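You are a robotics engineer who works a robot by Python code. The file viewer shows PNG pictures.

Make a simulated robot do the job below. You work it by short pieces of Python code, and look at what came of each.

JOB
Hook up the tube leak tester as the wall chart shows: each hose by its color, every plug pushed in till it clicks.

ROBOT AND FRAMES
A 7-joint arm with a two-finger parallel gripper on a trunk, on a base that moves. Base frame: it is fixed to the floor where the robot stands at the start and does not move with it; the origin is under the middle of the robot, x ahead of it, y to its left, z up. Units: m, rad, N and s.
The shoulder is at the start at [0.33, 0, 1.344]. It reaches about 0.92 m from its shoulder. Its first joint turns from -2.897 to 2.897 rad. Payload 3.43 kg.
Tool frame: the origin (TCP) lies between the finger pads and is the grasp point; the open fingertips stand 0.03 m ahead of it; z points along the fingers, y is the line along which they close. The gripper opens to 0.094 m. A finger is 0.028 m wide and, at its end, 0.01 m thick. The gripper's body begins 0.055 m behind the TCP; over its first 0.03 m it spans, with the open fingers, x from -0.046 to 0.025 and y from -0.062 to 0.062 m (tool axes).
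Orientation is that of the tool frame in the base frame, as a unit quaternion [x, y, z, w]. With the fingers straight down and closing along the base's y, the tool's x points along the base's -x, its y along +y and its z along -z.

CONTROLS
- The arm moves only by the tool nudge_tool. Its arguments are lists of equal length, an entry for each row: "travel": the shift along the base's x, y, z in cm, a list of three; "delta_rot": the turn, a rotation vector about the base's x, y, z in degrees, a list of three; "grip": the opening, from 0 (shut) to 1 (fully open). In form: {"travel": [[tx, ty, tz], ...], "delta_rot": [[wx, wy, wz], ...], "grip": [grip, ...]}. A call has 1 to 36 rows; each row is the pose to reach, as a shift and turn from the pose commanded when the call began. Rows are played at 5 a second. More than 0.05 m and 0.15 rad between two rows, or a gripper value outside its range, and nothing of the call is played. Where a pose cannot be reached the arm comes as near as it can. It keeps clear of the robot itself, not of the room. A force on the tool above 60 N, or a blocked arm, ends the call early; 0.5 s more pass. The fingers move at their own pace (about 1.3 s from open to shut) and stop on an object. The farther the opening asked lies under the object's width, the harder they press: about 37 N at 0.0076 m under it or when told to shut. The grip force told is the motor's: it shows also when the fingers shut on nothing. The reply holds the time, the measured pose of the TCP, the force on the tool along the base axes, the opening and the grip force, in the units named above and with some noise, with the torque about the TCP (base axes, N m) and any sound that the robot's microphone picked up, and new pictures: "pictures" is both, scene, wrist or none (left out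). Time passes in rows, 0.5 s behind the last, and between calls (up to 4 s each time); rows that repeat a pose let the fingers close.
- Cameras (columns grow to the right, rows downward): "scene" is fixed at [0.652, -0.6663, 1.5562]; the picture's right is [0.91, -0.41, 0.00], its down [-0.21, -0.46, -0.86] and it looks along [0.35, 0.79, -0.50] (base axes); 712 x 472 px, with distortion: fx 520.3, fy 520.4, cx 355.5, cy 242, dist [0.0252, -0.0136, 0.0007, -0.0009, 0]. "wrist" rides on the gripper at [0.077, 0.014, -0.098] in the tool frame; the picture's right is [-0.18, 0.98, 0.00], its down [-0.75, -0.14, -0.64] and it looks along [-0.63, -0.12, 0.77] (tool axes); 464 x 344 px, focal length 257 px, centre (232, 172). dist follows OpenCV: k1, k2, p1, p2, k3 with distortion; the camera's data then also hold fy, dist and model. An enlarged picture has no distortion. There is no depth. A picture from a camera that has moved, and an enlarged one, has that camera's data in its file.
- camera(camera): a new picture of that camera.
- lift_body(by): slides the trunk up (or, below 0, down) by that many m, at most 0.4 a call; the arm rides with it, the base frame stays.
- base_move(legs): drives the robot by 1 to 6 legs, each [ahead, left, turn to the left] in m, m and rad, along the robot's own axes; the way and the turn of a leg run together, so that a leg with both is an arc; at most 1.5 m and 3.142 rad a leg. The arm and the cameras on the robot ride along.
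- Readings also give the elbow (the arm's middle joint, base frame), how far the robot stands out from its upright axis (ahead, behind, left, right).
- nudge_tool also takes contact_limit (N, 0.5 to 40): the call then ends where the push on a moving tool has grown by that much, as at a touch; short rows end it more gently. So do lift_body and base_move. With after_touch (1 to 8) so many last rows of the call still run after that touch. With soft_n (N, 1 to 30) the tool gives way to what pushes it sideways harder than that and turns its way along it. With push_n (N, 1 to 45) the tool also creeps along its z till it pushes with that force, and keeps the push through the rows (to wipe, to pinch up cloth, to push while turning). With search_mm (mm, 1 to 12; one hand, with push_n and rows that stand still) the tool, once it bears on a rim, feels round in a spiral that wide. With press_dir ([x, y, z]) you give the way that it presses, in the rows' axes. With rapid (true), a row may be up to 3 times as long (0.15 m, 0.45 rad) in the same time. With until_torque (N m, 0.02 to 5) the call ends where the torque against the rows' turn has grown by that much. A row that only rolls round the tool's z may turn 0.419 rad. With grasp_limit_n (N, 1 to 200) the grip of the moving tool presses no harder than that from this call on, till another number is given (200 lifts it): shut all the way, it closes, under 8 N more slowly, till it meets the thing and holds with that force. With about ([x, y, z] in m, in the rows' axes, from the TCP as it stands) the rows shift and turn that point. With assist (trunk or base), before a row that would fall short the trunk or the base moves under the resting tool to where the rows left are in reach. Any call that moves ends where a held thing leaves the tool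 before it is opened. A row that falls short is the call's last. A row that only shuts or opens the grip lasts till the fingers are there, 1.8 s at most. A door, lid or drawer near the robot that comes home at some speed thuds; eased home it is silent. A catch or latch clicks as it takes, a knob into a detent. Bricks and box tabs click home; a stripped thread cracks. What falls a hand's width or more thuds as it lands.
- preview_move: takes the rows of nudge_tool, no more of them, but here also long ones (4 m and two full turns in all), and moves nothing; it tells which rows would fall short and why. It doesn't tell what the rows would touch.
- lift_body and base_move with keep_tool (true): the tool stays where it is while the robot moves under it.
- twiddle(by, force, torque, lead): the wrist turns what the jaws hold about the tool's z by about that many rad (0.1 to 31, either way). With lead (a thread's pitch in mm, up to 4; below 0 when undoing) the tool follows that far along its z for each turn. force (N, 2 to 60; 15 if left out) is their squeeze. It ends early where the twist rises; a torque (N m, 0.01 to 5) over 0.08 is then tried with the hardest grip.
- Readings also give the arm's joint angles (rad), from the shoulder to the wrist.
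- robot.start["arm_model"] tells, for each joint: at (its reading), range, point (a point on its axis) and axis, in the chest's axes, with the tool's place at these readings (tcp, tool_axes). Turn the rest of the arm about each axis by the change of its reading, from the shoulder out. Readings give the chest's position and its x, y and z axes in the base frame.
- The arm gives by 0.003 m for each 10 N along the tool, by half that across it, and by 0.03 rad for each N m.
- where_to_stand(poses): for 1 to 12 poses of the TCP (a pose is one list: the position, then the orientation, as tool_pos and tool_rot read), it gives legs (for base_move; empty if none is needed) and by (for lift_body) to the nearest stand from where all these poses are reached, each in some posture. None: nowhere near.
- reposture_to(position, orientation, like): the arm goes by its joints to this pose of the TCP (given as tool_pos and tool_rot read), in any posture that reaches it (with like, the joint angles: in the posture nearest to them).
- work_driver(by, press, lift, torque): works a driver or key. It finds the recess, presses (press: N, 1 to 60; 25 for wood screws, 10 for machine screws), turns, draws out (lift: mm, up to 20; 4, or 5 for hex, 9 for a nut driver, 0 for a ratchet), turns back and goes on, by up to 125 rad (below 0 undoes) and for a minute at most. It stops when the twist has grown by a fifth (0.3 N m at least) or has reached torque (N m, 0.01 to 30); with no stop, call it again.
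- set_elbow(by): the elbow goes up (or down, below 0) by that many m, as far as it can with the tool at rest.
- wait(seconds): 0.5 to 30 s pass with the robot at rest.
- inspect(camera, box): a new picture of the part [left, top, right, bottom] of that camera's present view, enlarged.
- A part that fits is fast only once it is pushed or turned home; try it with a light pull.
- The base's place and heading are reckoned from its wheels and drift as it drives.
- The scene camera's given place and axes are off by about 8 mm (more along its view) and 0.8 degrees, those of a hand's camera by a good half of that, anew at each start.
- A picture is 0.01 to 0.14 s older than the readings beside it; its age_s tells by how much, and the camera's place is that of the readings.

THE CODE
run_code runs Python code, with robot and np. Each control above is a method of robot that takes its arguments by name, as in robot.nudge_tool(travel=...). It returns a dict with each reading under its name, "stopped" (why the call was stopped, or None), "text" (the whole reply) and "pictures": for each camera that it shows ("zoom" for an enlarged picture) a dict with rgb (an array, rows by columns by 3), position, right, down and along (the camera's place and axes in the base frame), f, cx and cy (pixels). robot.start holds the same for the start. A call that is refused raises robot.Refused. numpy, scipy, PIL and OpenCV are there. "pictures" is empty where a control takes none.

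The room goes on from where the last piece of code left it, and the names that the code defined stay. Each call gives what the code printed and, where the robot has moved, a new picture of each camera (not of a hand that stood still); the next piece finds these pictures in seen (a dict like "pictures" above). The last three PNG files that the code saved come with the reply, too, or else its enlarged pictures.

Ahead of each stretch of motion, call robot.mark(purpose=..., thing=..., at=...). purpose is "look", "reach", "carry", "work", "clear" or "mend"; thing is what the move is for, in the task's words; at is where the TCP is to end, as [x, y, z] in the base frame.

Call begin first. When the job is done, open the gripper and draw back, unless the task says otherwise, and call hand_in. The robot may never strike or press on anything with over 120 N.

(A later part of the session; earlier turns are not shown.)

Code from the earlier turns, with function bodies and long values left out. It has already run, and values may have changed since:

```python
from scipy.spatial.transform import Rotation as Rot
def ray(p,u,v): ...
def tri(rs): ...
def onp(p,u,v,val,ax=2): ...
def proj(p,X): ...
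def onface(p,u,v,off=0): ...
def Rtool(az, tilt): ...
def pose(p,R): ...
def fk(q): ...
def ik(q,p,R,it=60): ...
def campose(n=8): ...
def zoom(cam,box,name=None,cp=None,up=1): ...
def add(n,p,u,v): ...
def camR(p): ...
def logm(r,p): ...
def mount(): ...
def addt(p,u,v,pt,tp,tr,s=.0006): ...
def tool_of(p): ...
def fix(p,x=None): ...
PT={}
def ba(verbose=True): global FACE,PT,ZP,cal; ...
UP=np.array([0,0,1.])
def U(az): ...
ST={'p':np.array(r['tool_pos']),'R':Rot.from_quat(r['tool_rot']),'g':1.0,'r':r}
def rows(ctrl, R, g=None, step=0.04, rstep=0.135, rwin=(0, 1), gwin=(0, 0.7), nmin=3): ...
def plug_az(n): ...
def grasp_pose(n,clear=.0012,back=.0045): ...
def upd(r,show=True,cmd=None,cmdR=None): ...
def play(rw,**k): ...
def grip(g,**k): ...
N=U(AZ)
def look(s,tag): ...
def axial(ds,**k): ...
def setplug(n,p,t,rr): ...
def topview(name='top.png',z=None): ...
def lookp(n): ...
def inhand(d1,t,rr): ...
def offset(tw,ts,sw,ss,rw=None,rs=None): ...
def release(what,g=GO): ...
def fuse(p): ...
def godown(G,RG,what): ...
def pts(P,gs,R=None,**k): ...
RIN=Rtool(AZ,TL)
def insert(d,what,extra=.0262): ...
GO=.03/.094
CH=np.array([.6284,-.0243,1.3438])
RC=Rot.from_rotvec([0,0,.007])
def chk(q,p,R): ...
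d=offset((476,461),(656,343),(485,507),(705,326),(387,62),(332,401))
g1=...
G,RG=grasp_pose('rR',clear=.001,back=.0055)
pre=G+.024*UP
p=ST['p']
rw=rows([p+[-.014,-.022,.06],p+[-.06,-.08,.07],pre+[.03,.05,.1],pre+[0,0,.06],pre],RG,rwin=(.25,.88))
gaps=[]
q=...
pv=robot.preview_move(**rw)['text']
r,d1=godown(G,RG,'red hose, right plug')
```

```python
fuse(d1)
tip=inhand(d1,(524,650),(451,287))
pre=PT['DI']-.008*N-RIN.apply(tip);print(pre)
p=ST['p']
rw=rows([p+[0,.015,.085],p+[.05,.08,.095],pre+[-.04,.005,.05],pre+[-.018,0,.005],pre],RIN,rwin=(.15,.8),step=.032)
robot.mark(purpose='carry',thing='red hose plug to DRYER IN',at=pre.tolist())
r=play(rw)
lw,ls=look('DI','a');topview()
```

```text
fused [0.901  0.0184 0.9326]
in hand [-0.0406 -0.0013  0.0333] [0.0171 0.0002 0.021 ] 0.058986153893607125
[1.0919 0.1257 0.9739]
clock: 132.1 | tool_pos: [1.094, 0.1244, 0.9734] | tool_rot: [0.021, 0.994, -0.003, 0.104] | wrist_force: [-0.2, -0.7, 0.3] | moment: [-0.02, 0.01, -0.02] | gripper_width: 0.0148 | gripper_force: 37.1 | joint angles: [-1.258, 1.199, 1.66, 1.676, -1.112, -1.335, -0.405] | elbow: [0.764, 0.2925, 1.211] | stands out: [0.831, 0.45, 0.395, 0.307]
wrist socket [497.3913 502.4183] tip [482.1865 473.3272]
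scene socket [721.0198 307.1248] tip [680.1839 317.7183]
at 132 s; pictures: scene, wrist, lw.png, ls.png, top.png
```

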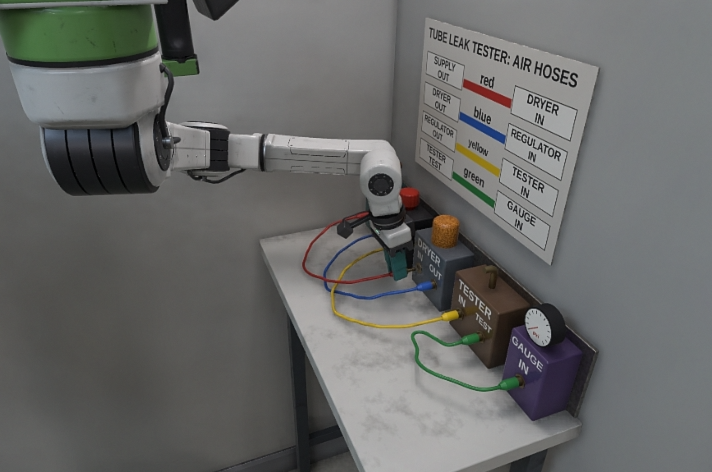

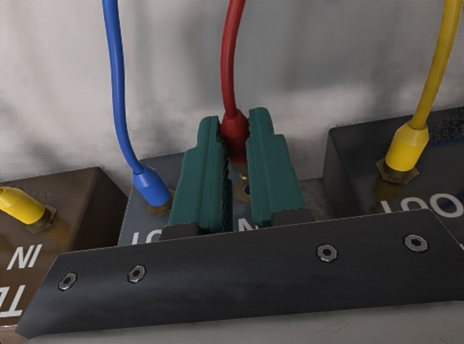

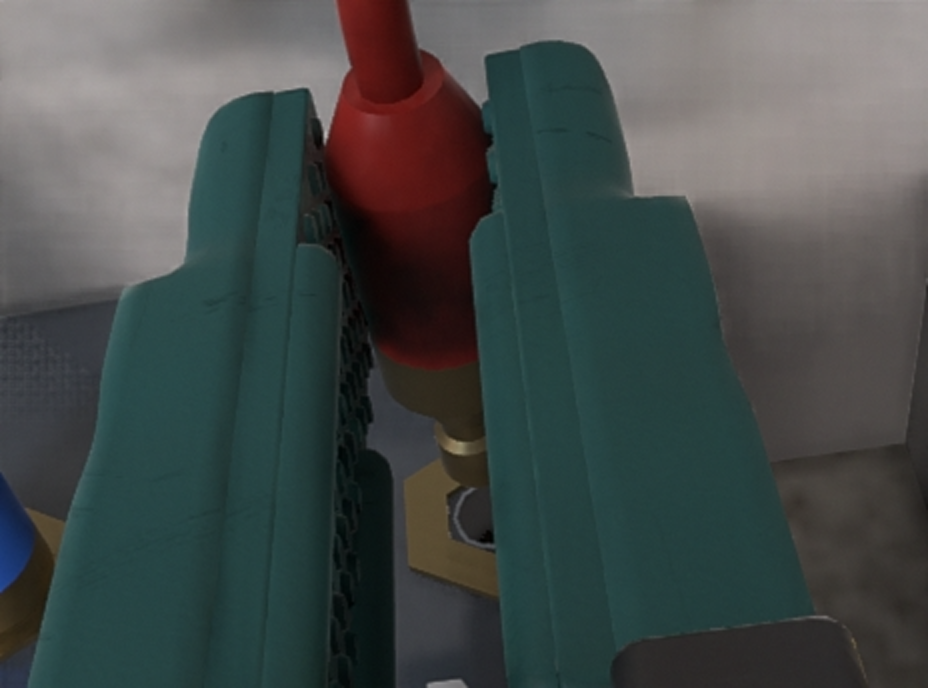

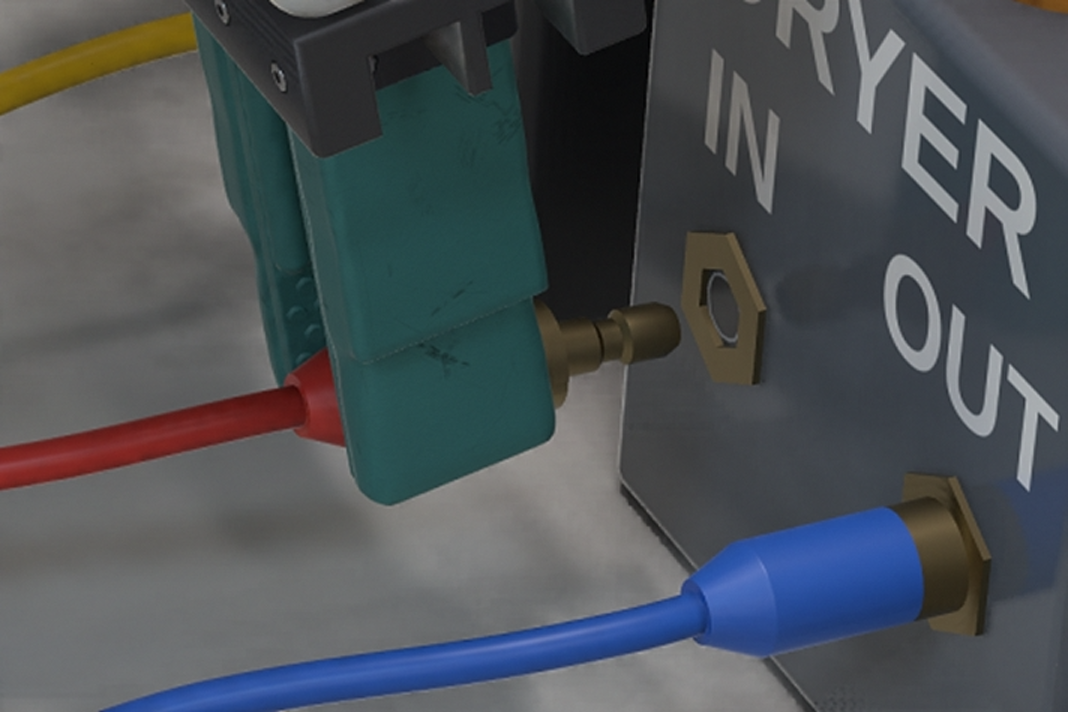

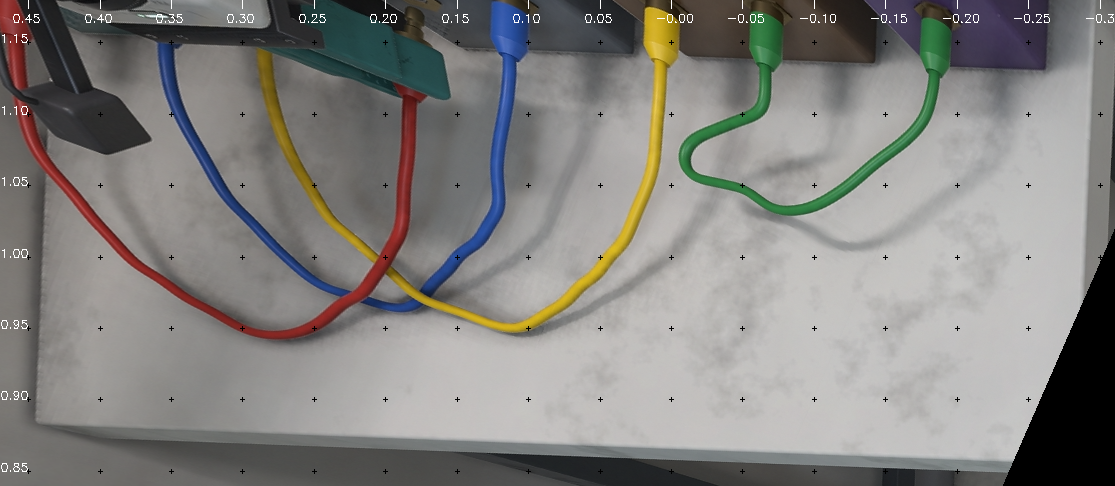

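```python
d=offset((474,475),(675,326),(490,511),(720,308),(389,80),(299,403))
d[1]-=.0004
if np.linalg.norm(d-(d@N)*N)<.0035:
    r=insert(d,'red hose plug into DRYER IN')
    lw,ls=look('DI','a')
```

```text
tip (array([1.1383, 0.1218, 0.9504]), [0.0005767353603672218, 0.0005767353603675248]) sock (array([1.1458, 0.1225, 0.9508]), [0.000367207889741888, 0.00036720788974202386]) d [0.0075 0.0006 0.0005] lat [0.     0.0009 0.0005]
axis [ 0.058  -0.0034  0.0001] -3.35724287673816 0.14513727143819075
clock: 134.8 | tool_pos: [1.123, 0.1255, 0.9745] | tool_rot: [0.019, 0.995, -0.003, 0.098] | wrist_force: [-13.4, 1.8, 1.2] | moment: [0.01, 0.15, 0.06] | gripper_width: 0.0148 | gripper_force: 36.9 | joint angles: [-1.175, 1.208, 1.632, 1.56, -1.138, -1.326, -0.374] | elbow: [0.7949, 0.28, 1.2127] | stands out: [0.861, 0.45, 0.382, 0.307] | heard: snap
clock: 135.6 | tool_pos: [1.1226, 0.1256, 0.974] | tool_rot: [0.021, 0.994, -0.004, 0.106] | wrist_force: [6.5, -0.3, -3.0] | moment: [0.0, -0.03, 0.02] | gripper_width: 0.0148 | gripper_force: 36.7 | joint angles: [-1.185, 1.204, 1.634, 1.574, -1.127, -1.318, -0.377] | elbow: [0.7874, 0.2813, 1.2124] | stands out: [0.859, 0.449, 0.384, 0.307]
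wrist socket [455.3572 349.1827] tip [482.4383 473.293 ]
scene socket [721.0198 307.1248] tip [862.7962 275.277 ]
at 136 s; pictures: scene, wrist, lw.png, ls.png
```

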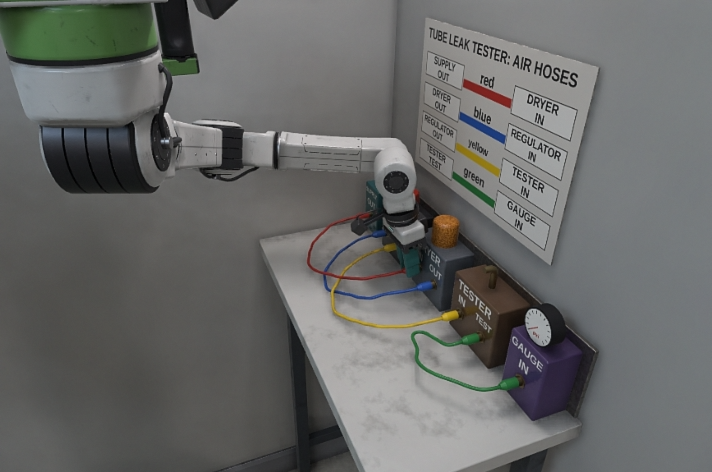

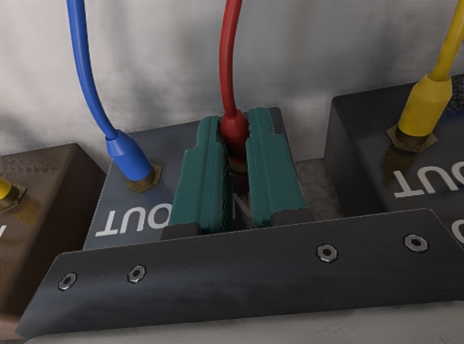

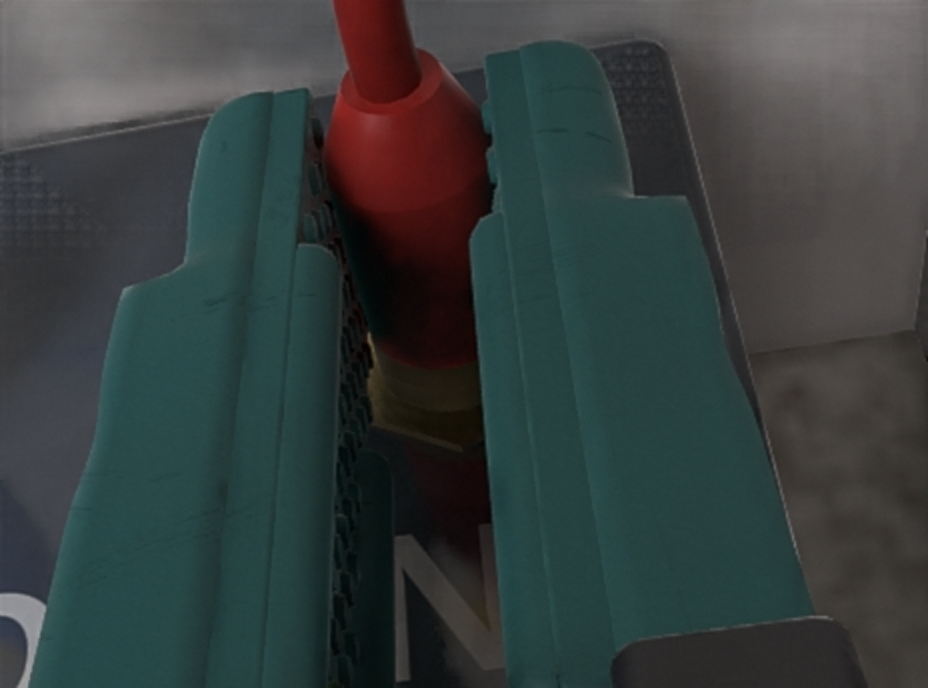

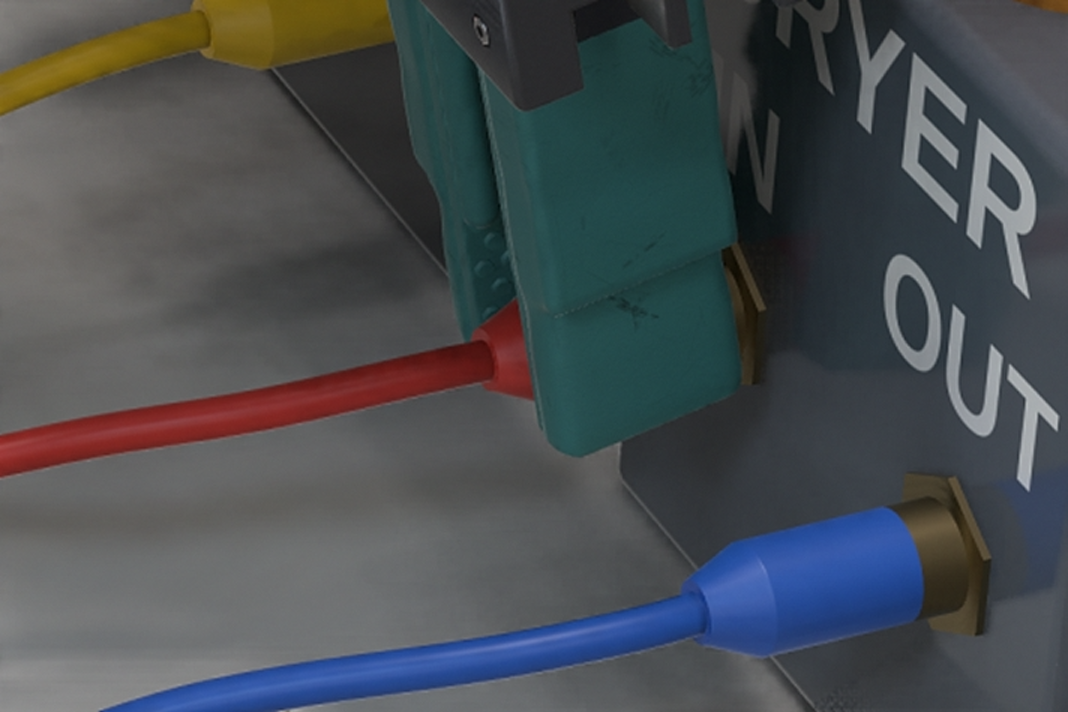

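```python
r=release('red hose plug in DRYER IN',GO)
p=ST['p'];end=np.array([.92,.12,1.13])
robot.mark(purpose='clear',thing='leak tester',at=end.tolist())
r=play(rows([p+[-.018,0,.075],p+[-.1,0,.13],end],RIN,g=1.0,gwin=(.3,.95)))
k1=zoom('scene',[345,190,455,275],'k1.png',None,1.5)
k2=zoom('scene',[390,240,510,335],'k2.png',None,1.5)
k3=zoom('scene',[400,290,590,420],'k3.png',None,1.5)
```

```text
clock: 137.0 | tool_pos: [1.1223, 0.1253, 0.9748] | tool_rot: [0.021, 0.994, -0.004, 0.106] | wrist_force: [-0.5, -0.8, -0.3] | mean force: [0.69, -0.16, -0.9] | moment: [0.02, 0.03, -0.02] | gripper_width: 0.03 | gripper_force: 0.0 | joint angles: [-1.185, 1.203, 1.632, 1.573, -1.127, -1.318, -0.374] | elbow: [0.7874, 0.2813, 1.2124] | stands out: [0.859, 0.45, 0.384, 0.307]
clock: 139.2 | tool_pos: [0.916, 0.1206, 1.1273] | tool_rot: [0.016, 0.994, -0.003, 0.105] | wrist_force: [-0.7, -0.3, 0.6] | moment: [-0.02, 0.0, 0.03] | gripper_width: 0.0935 | gripper_force: 0.2 | joint angles: [-1.655, 1.393, 1.501, 2.33, -1.37, -1.571, -0.611] | elbow: [0.6317, 0.3434, 1.281] | stands out: [0.667, 0.45, 0.445, 0.307]
at 139 s; pictures: scene, wrist, k1.png, k2.png, k3.png
```

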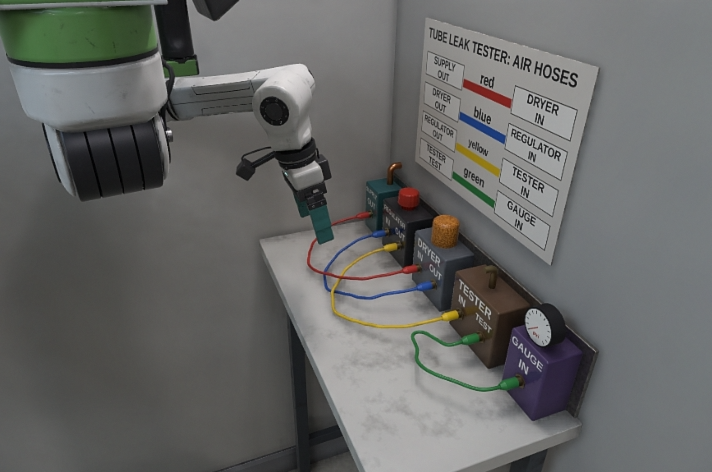

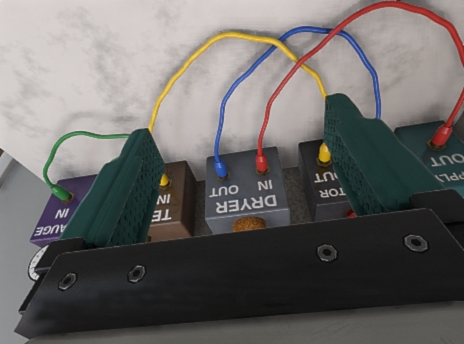

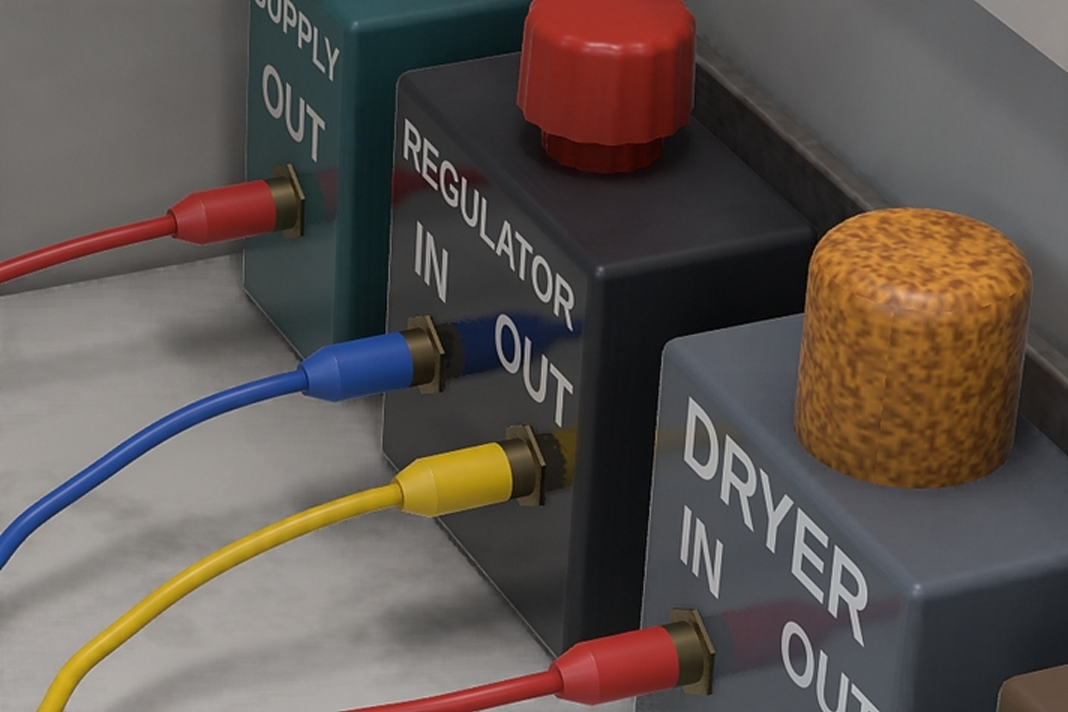

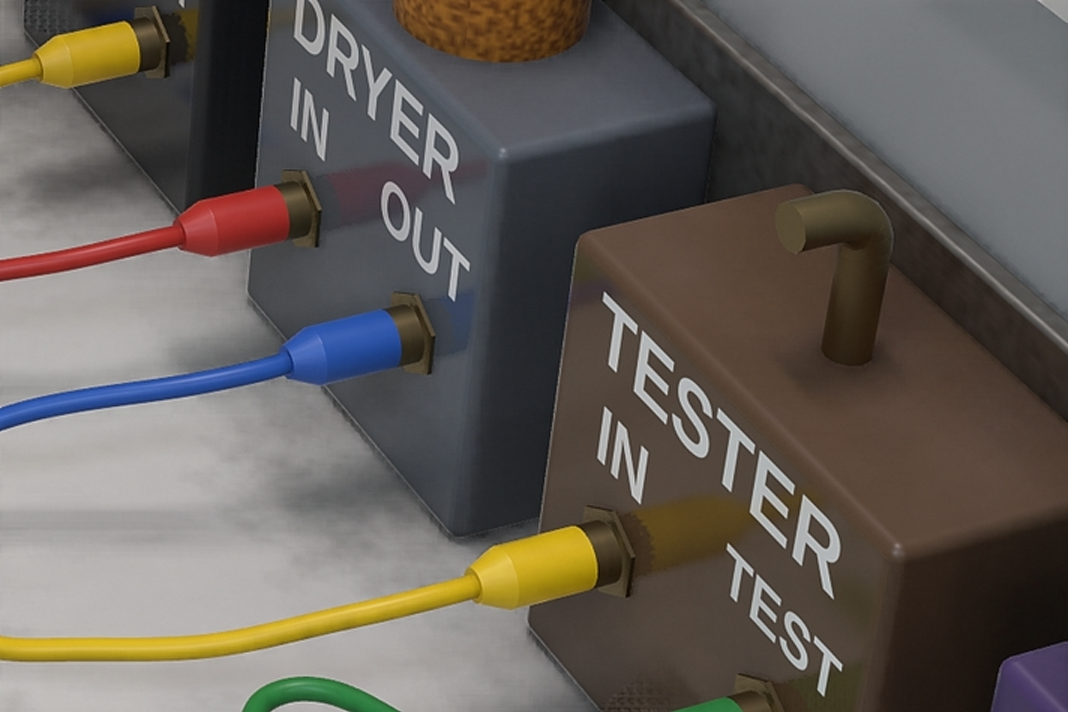

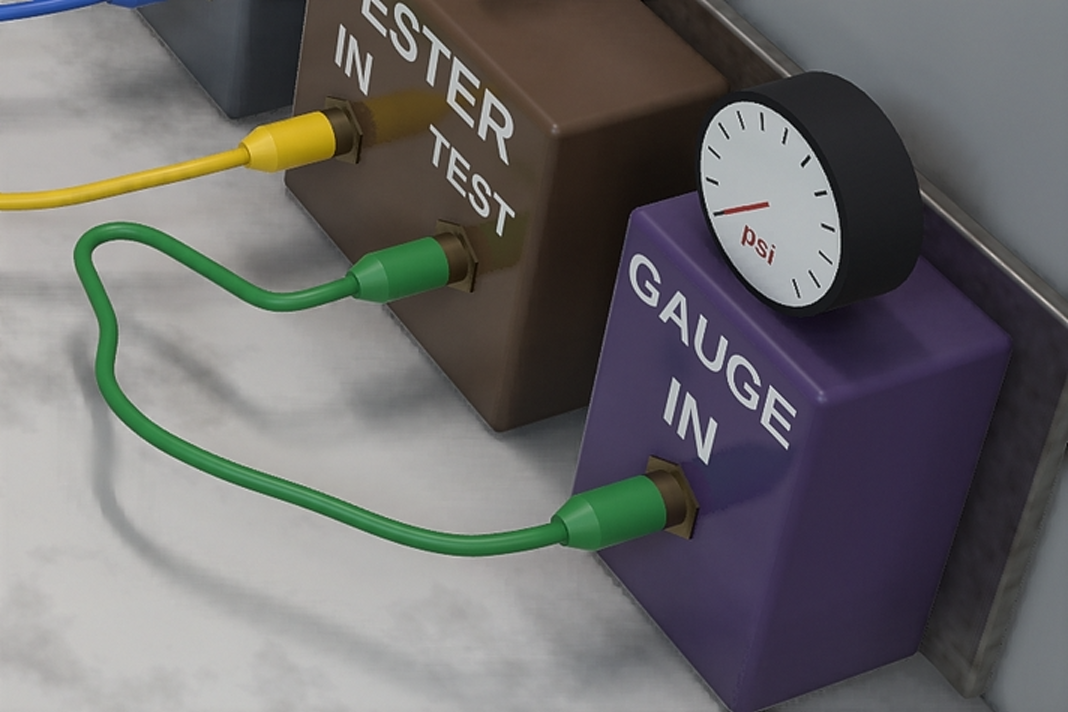

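Request:
hand_in()

```text
Handed in.
```

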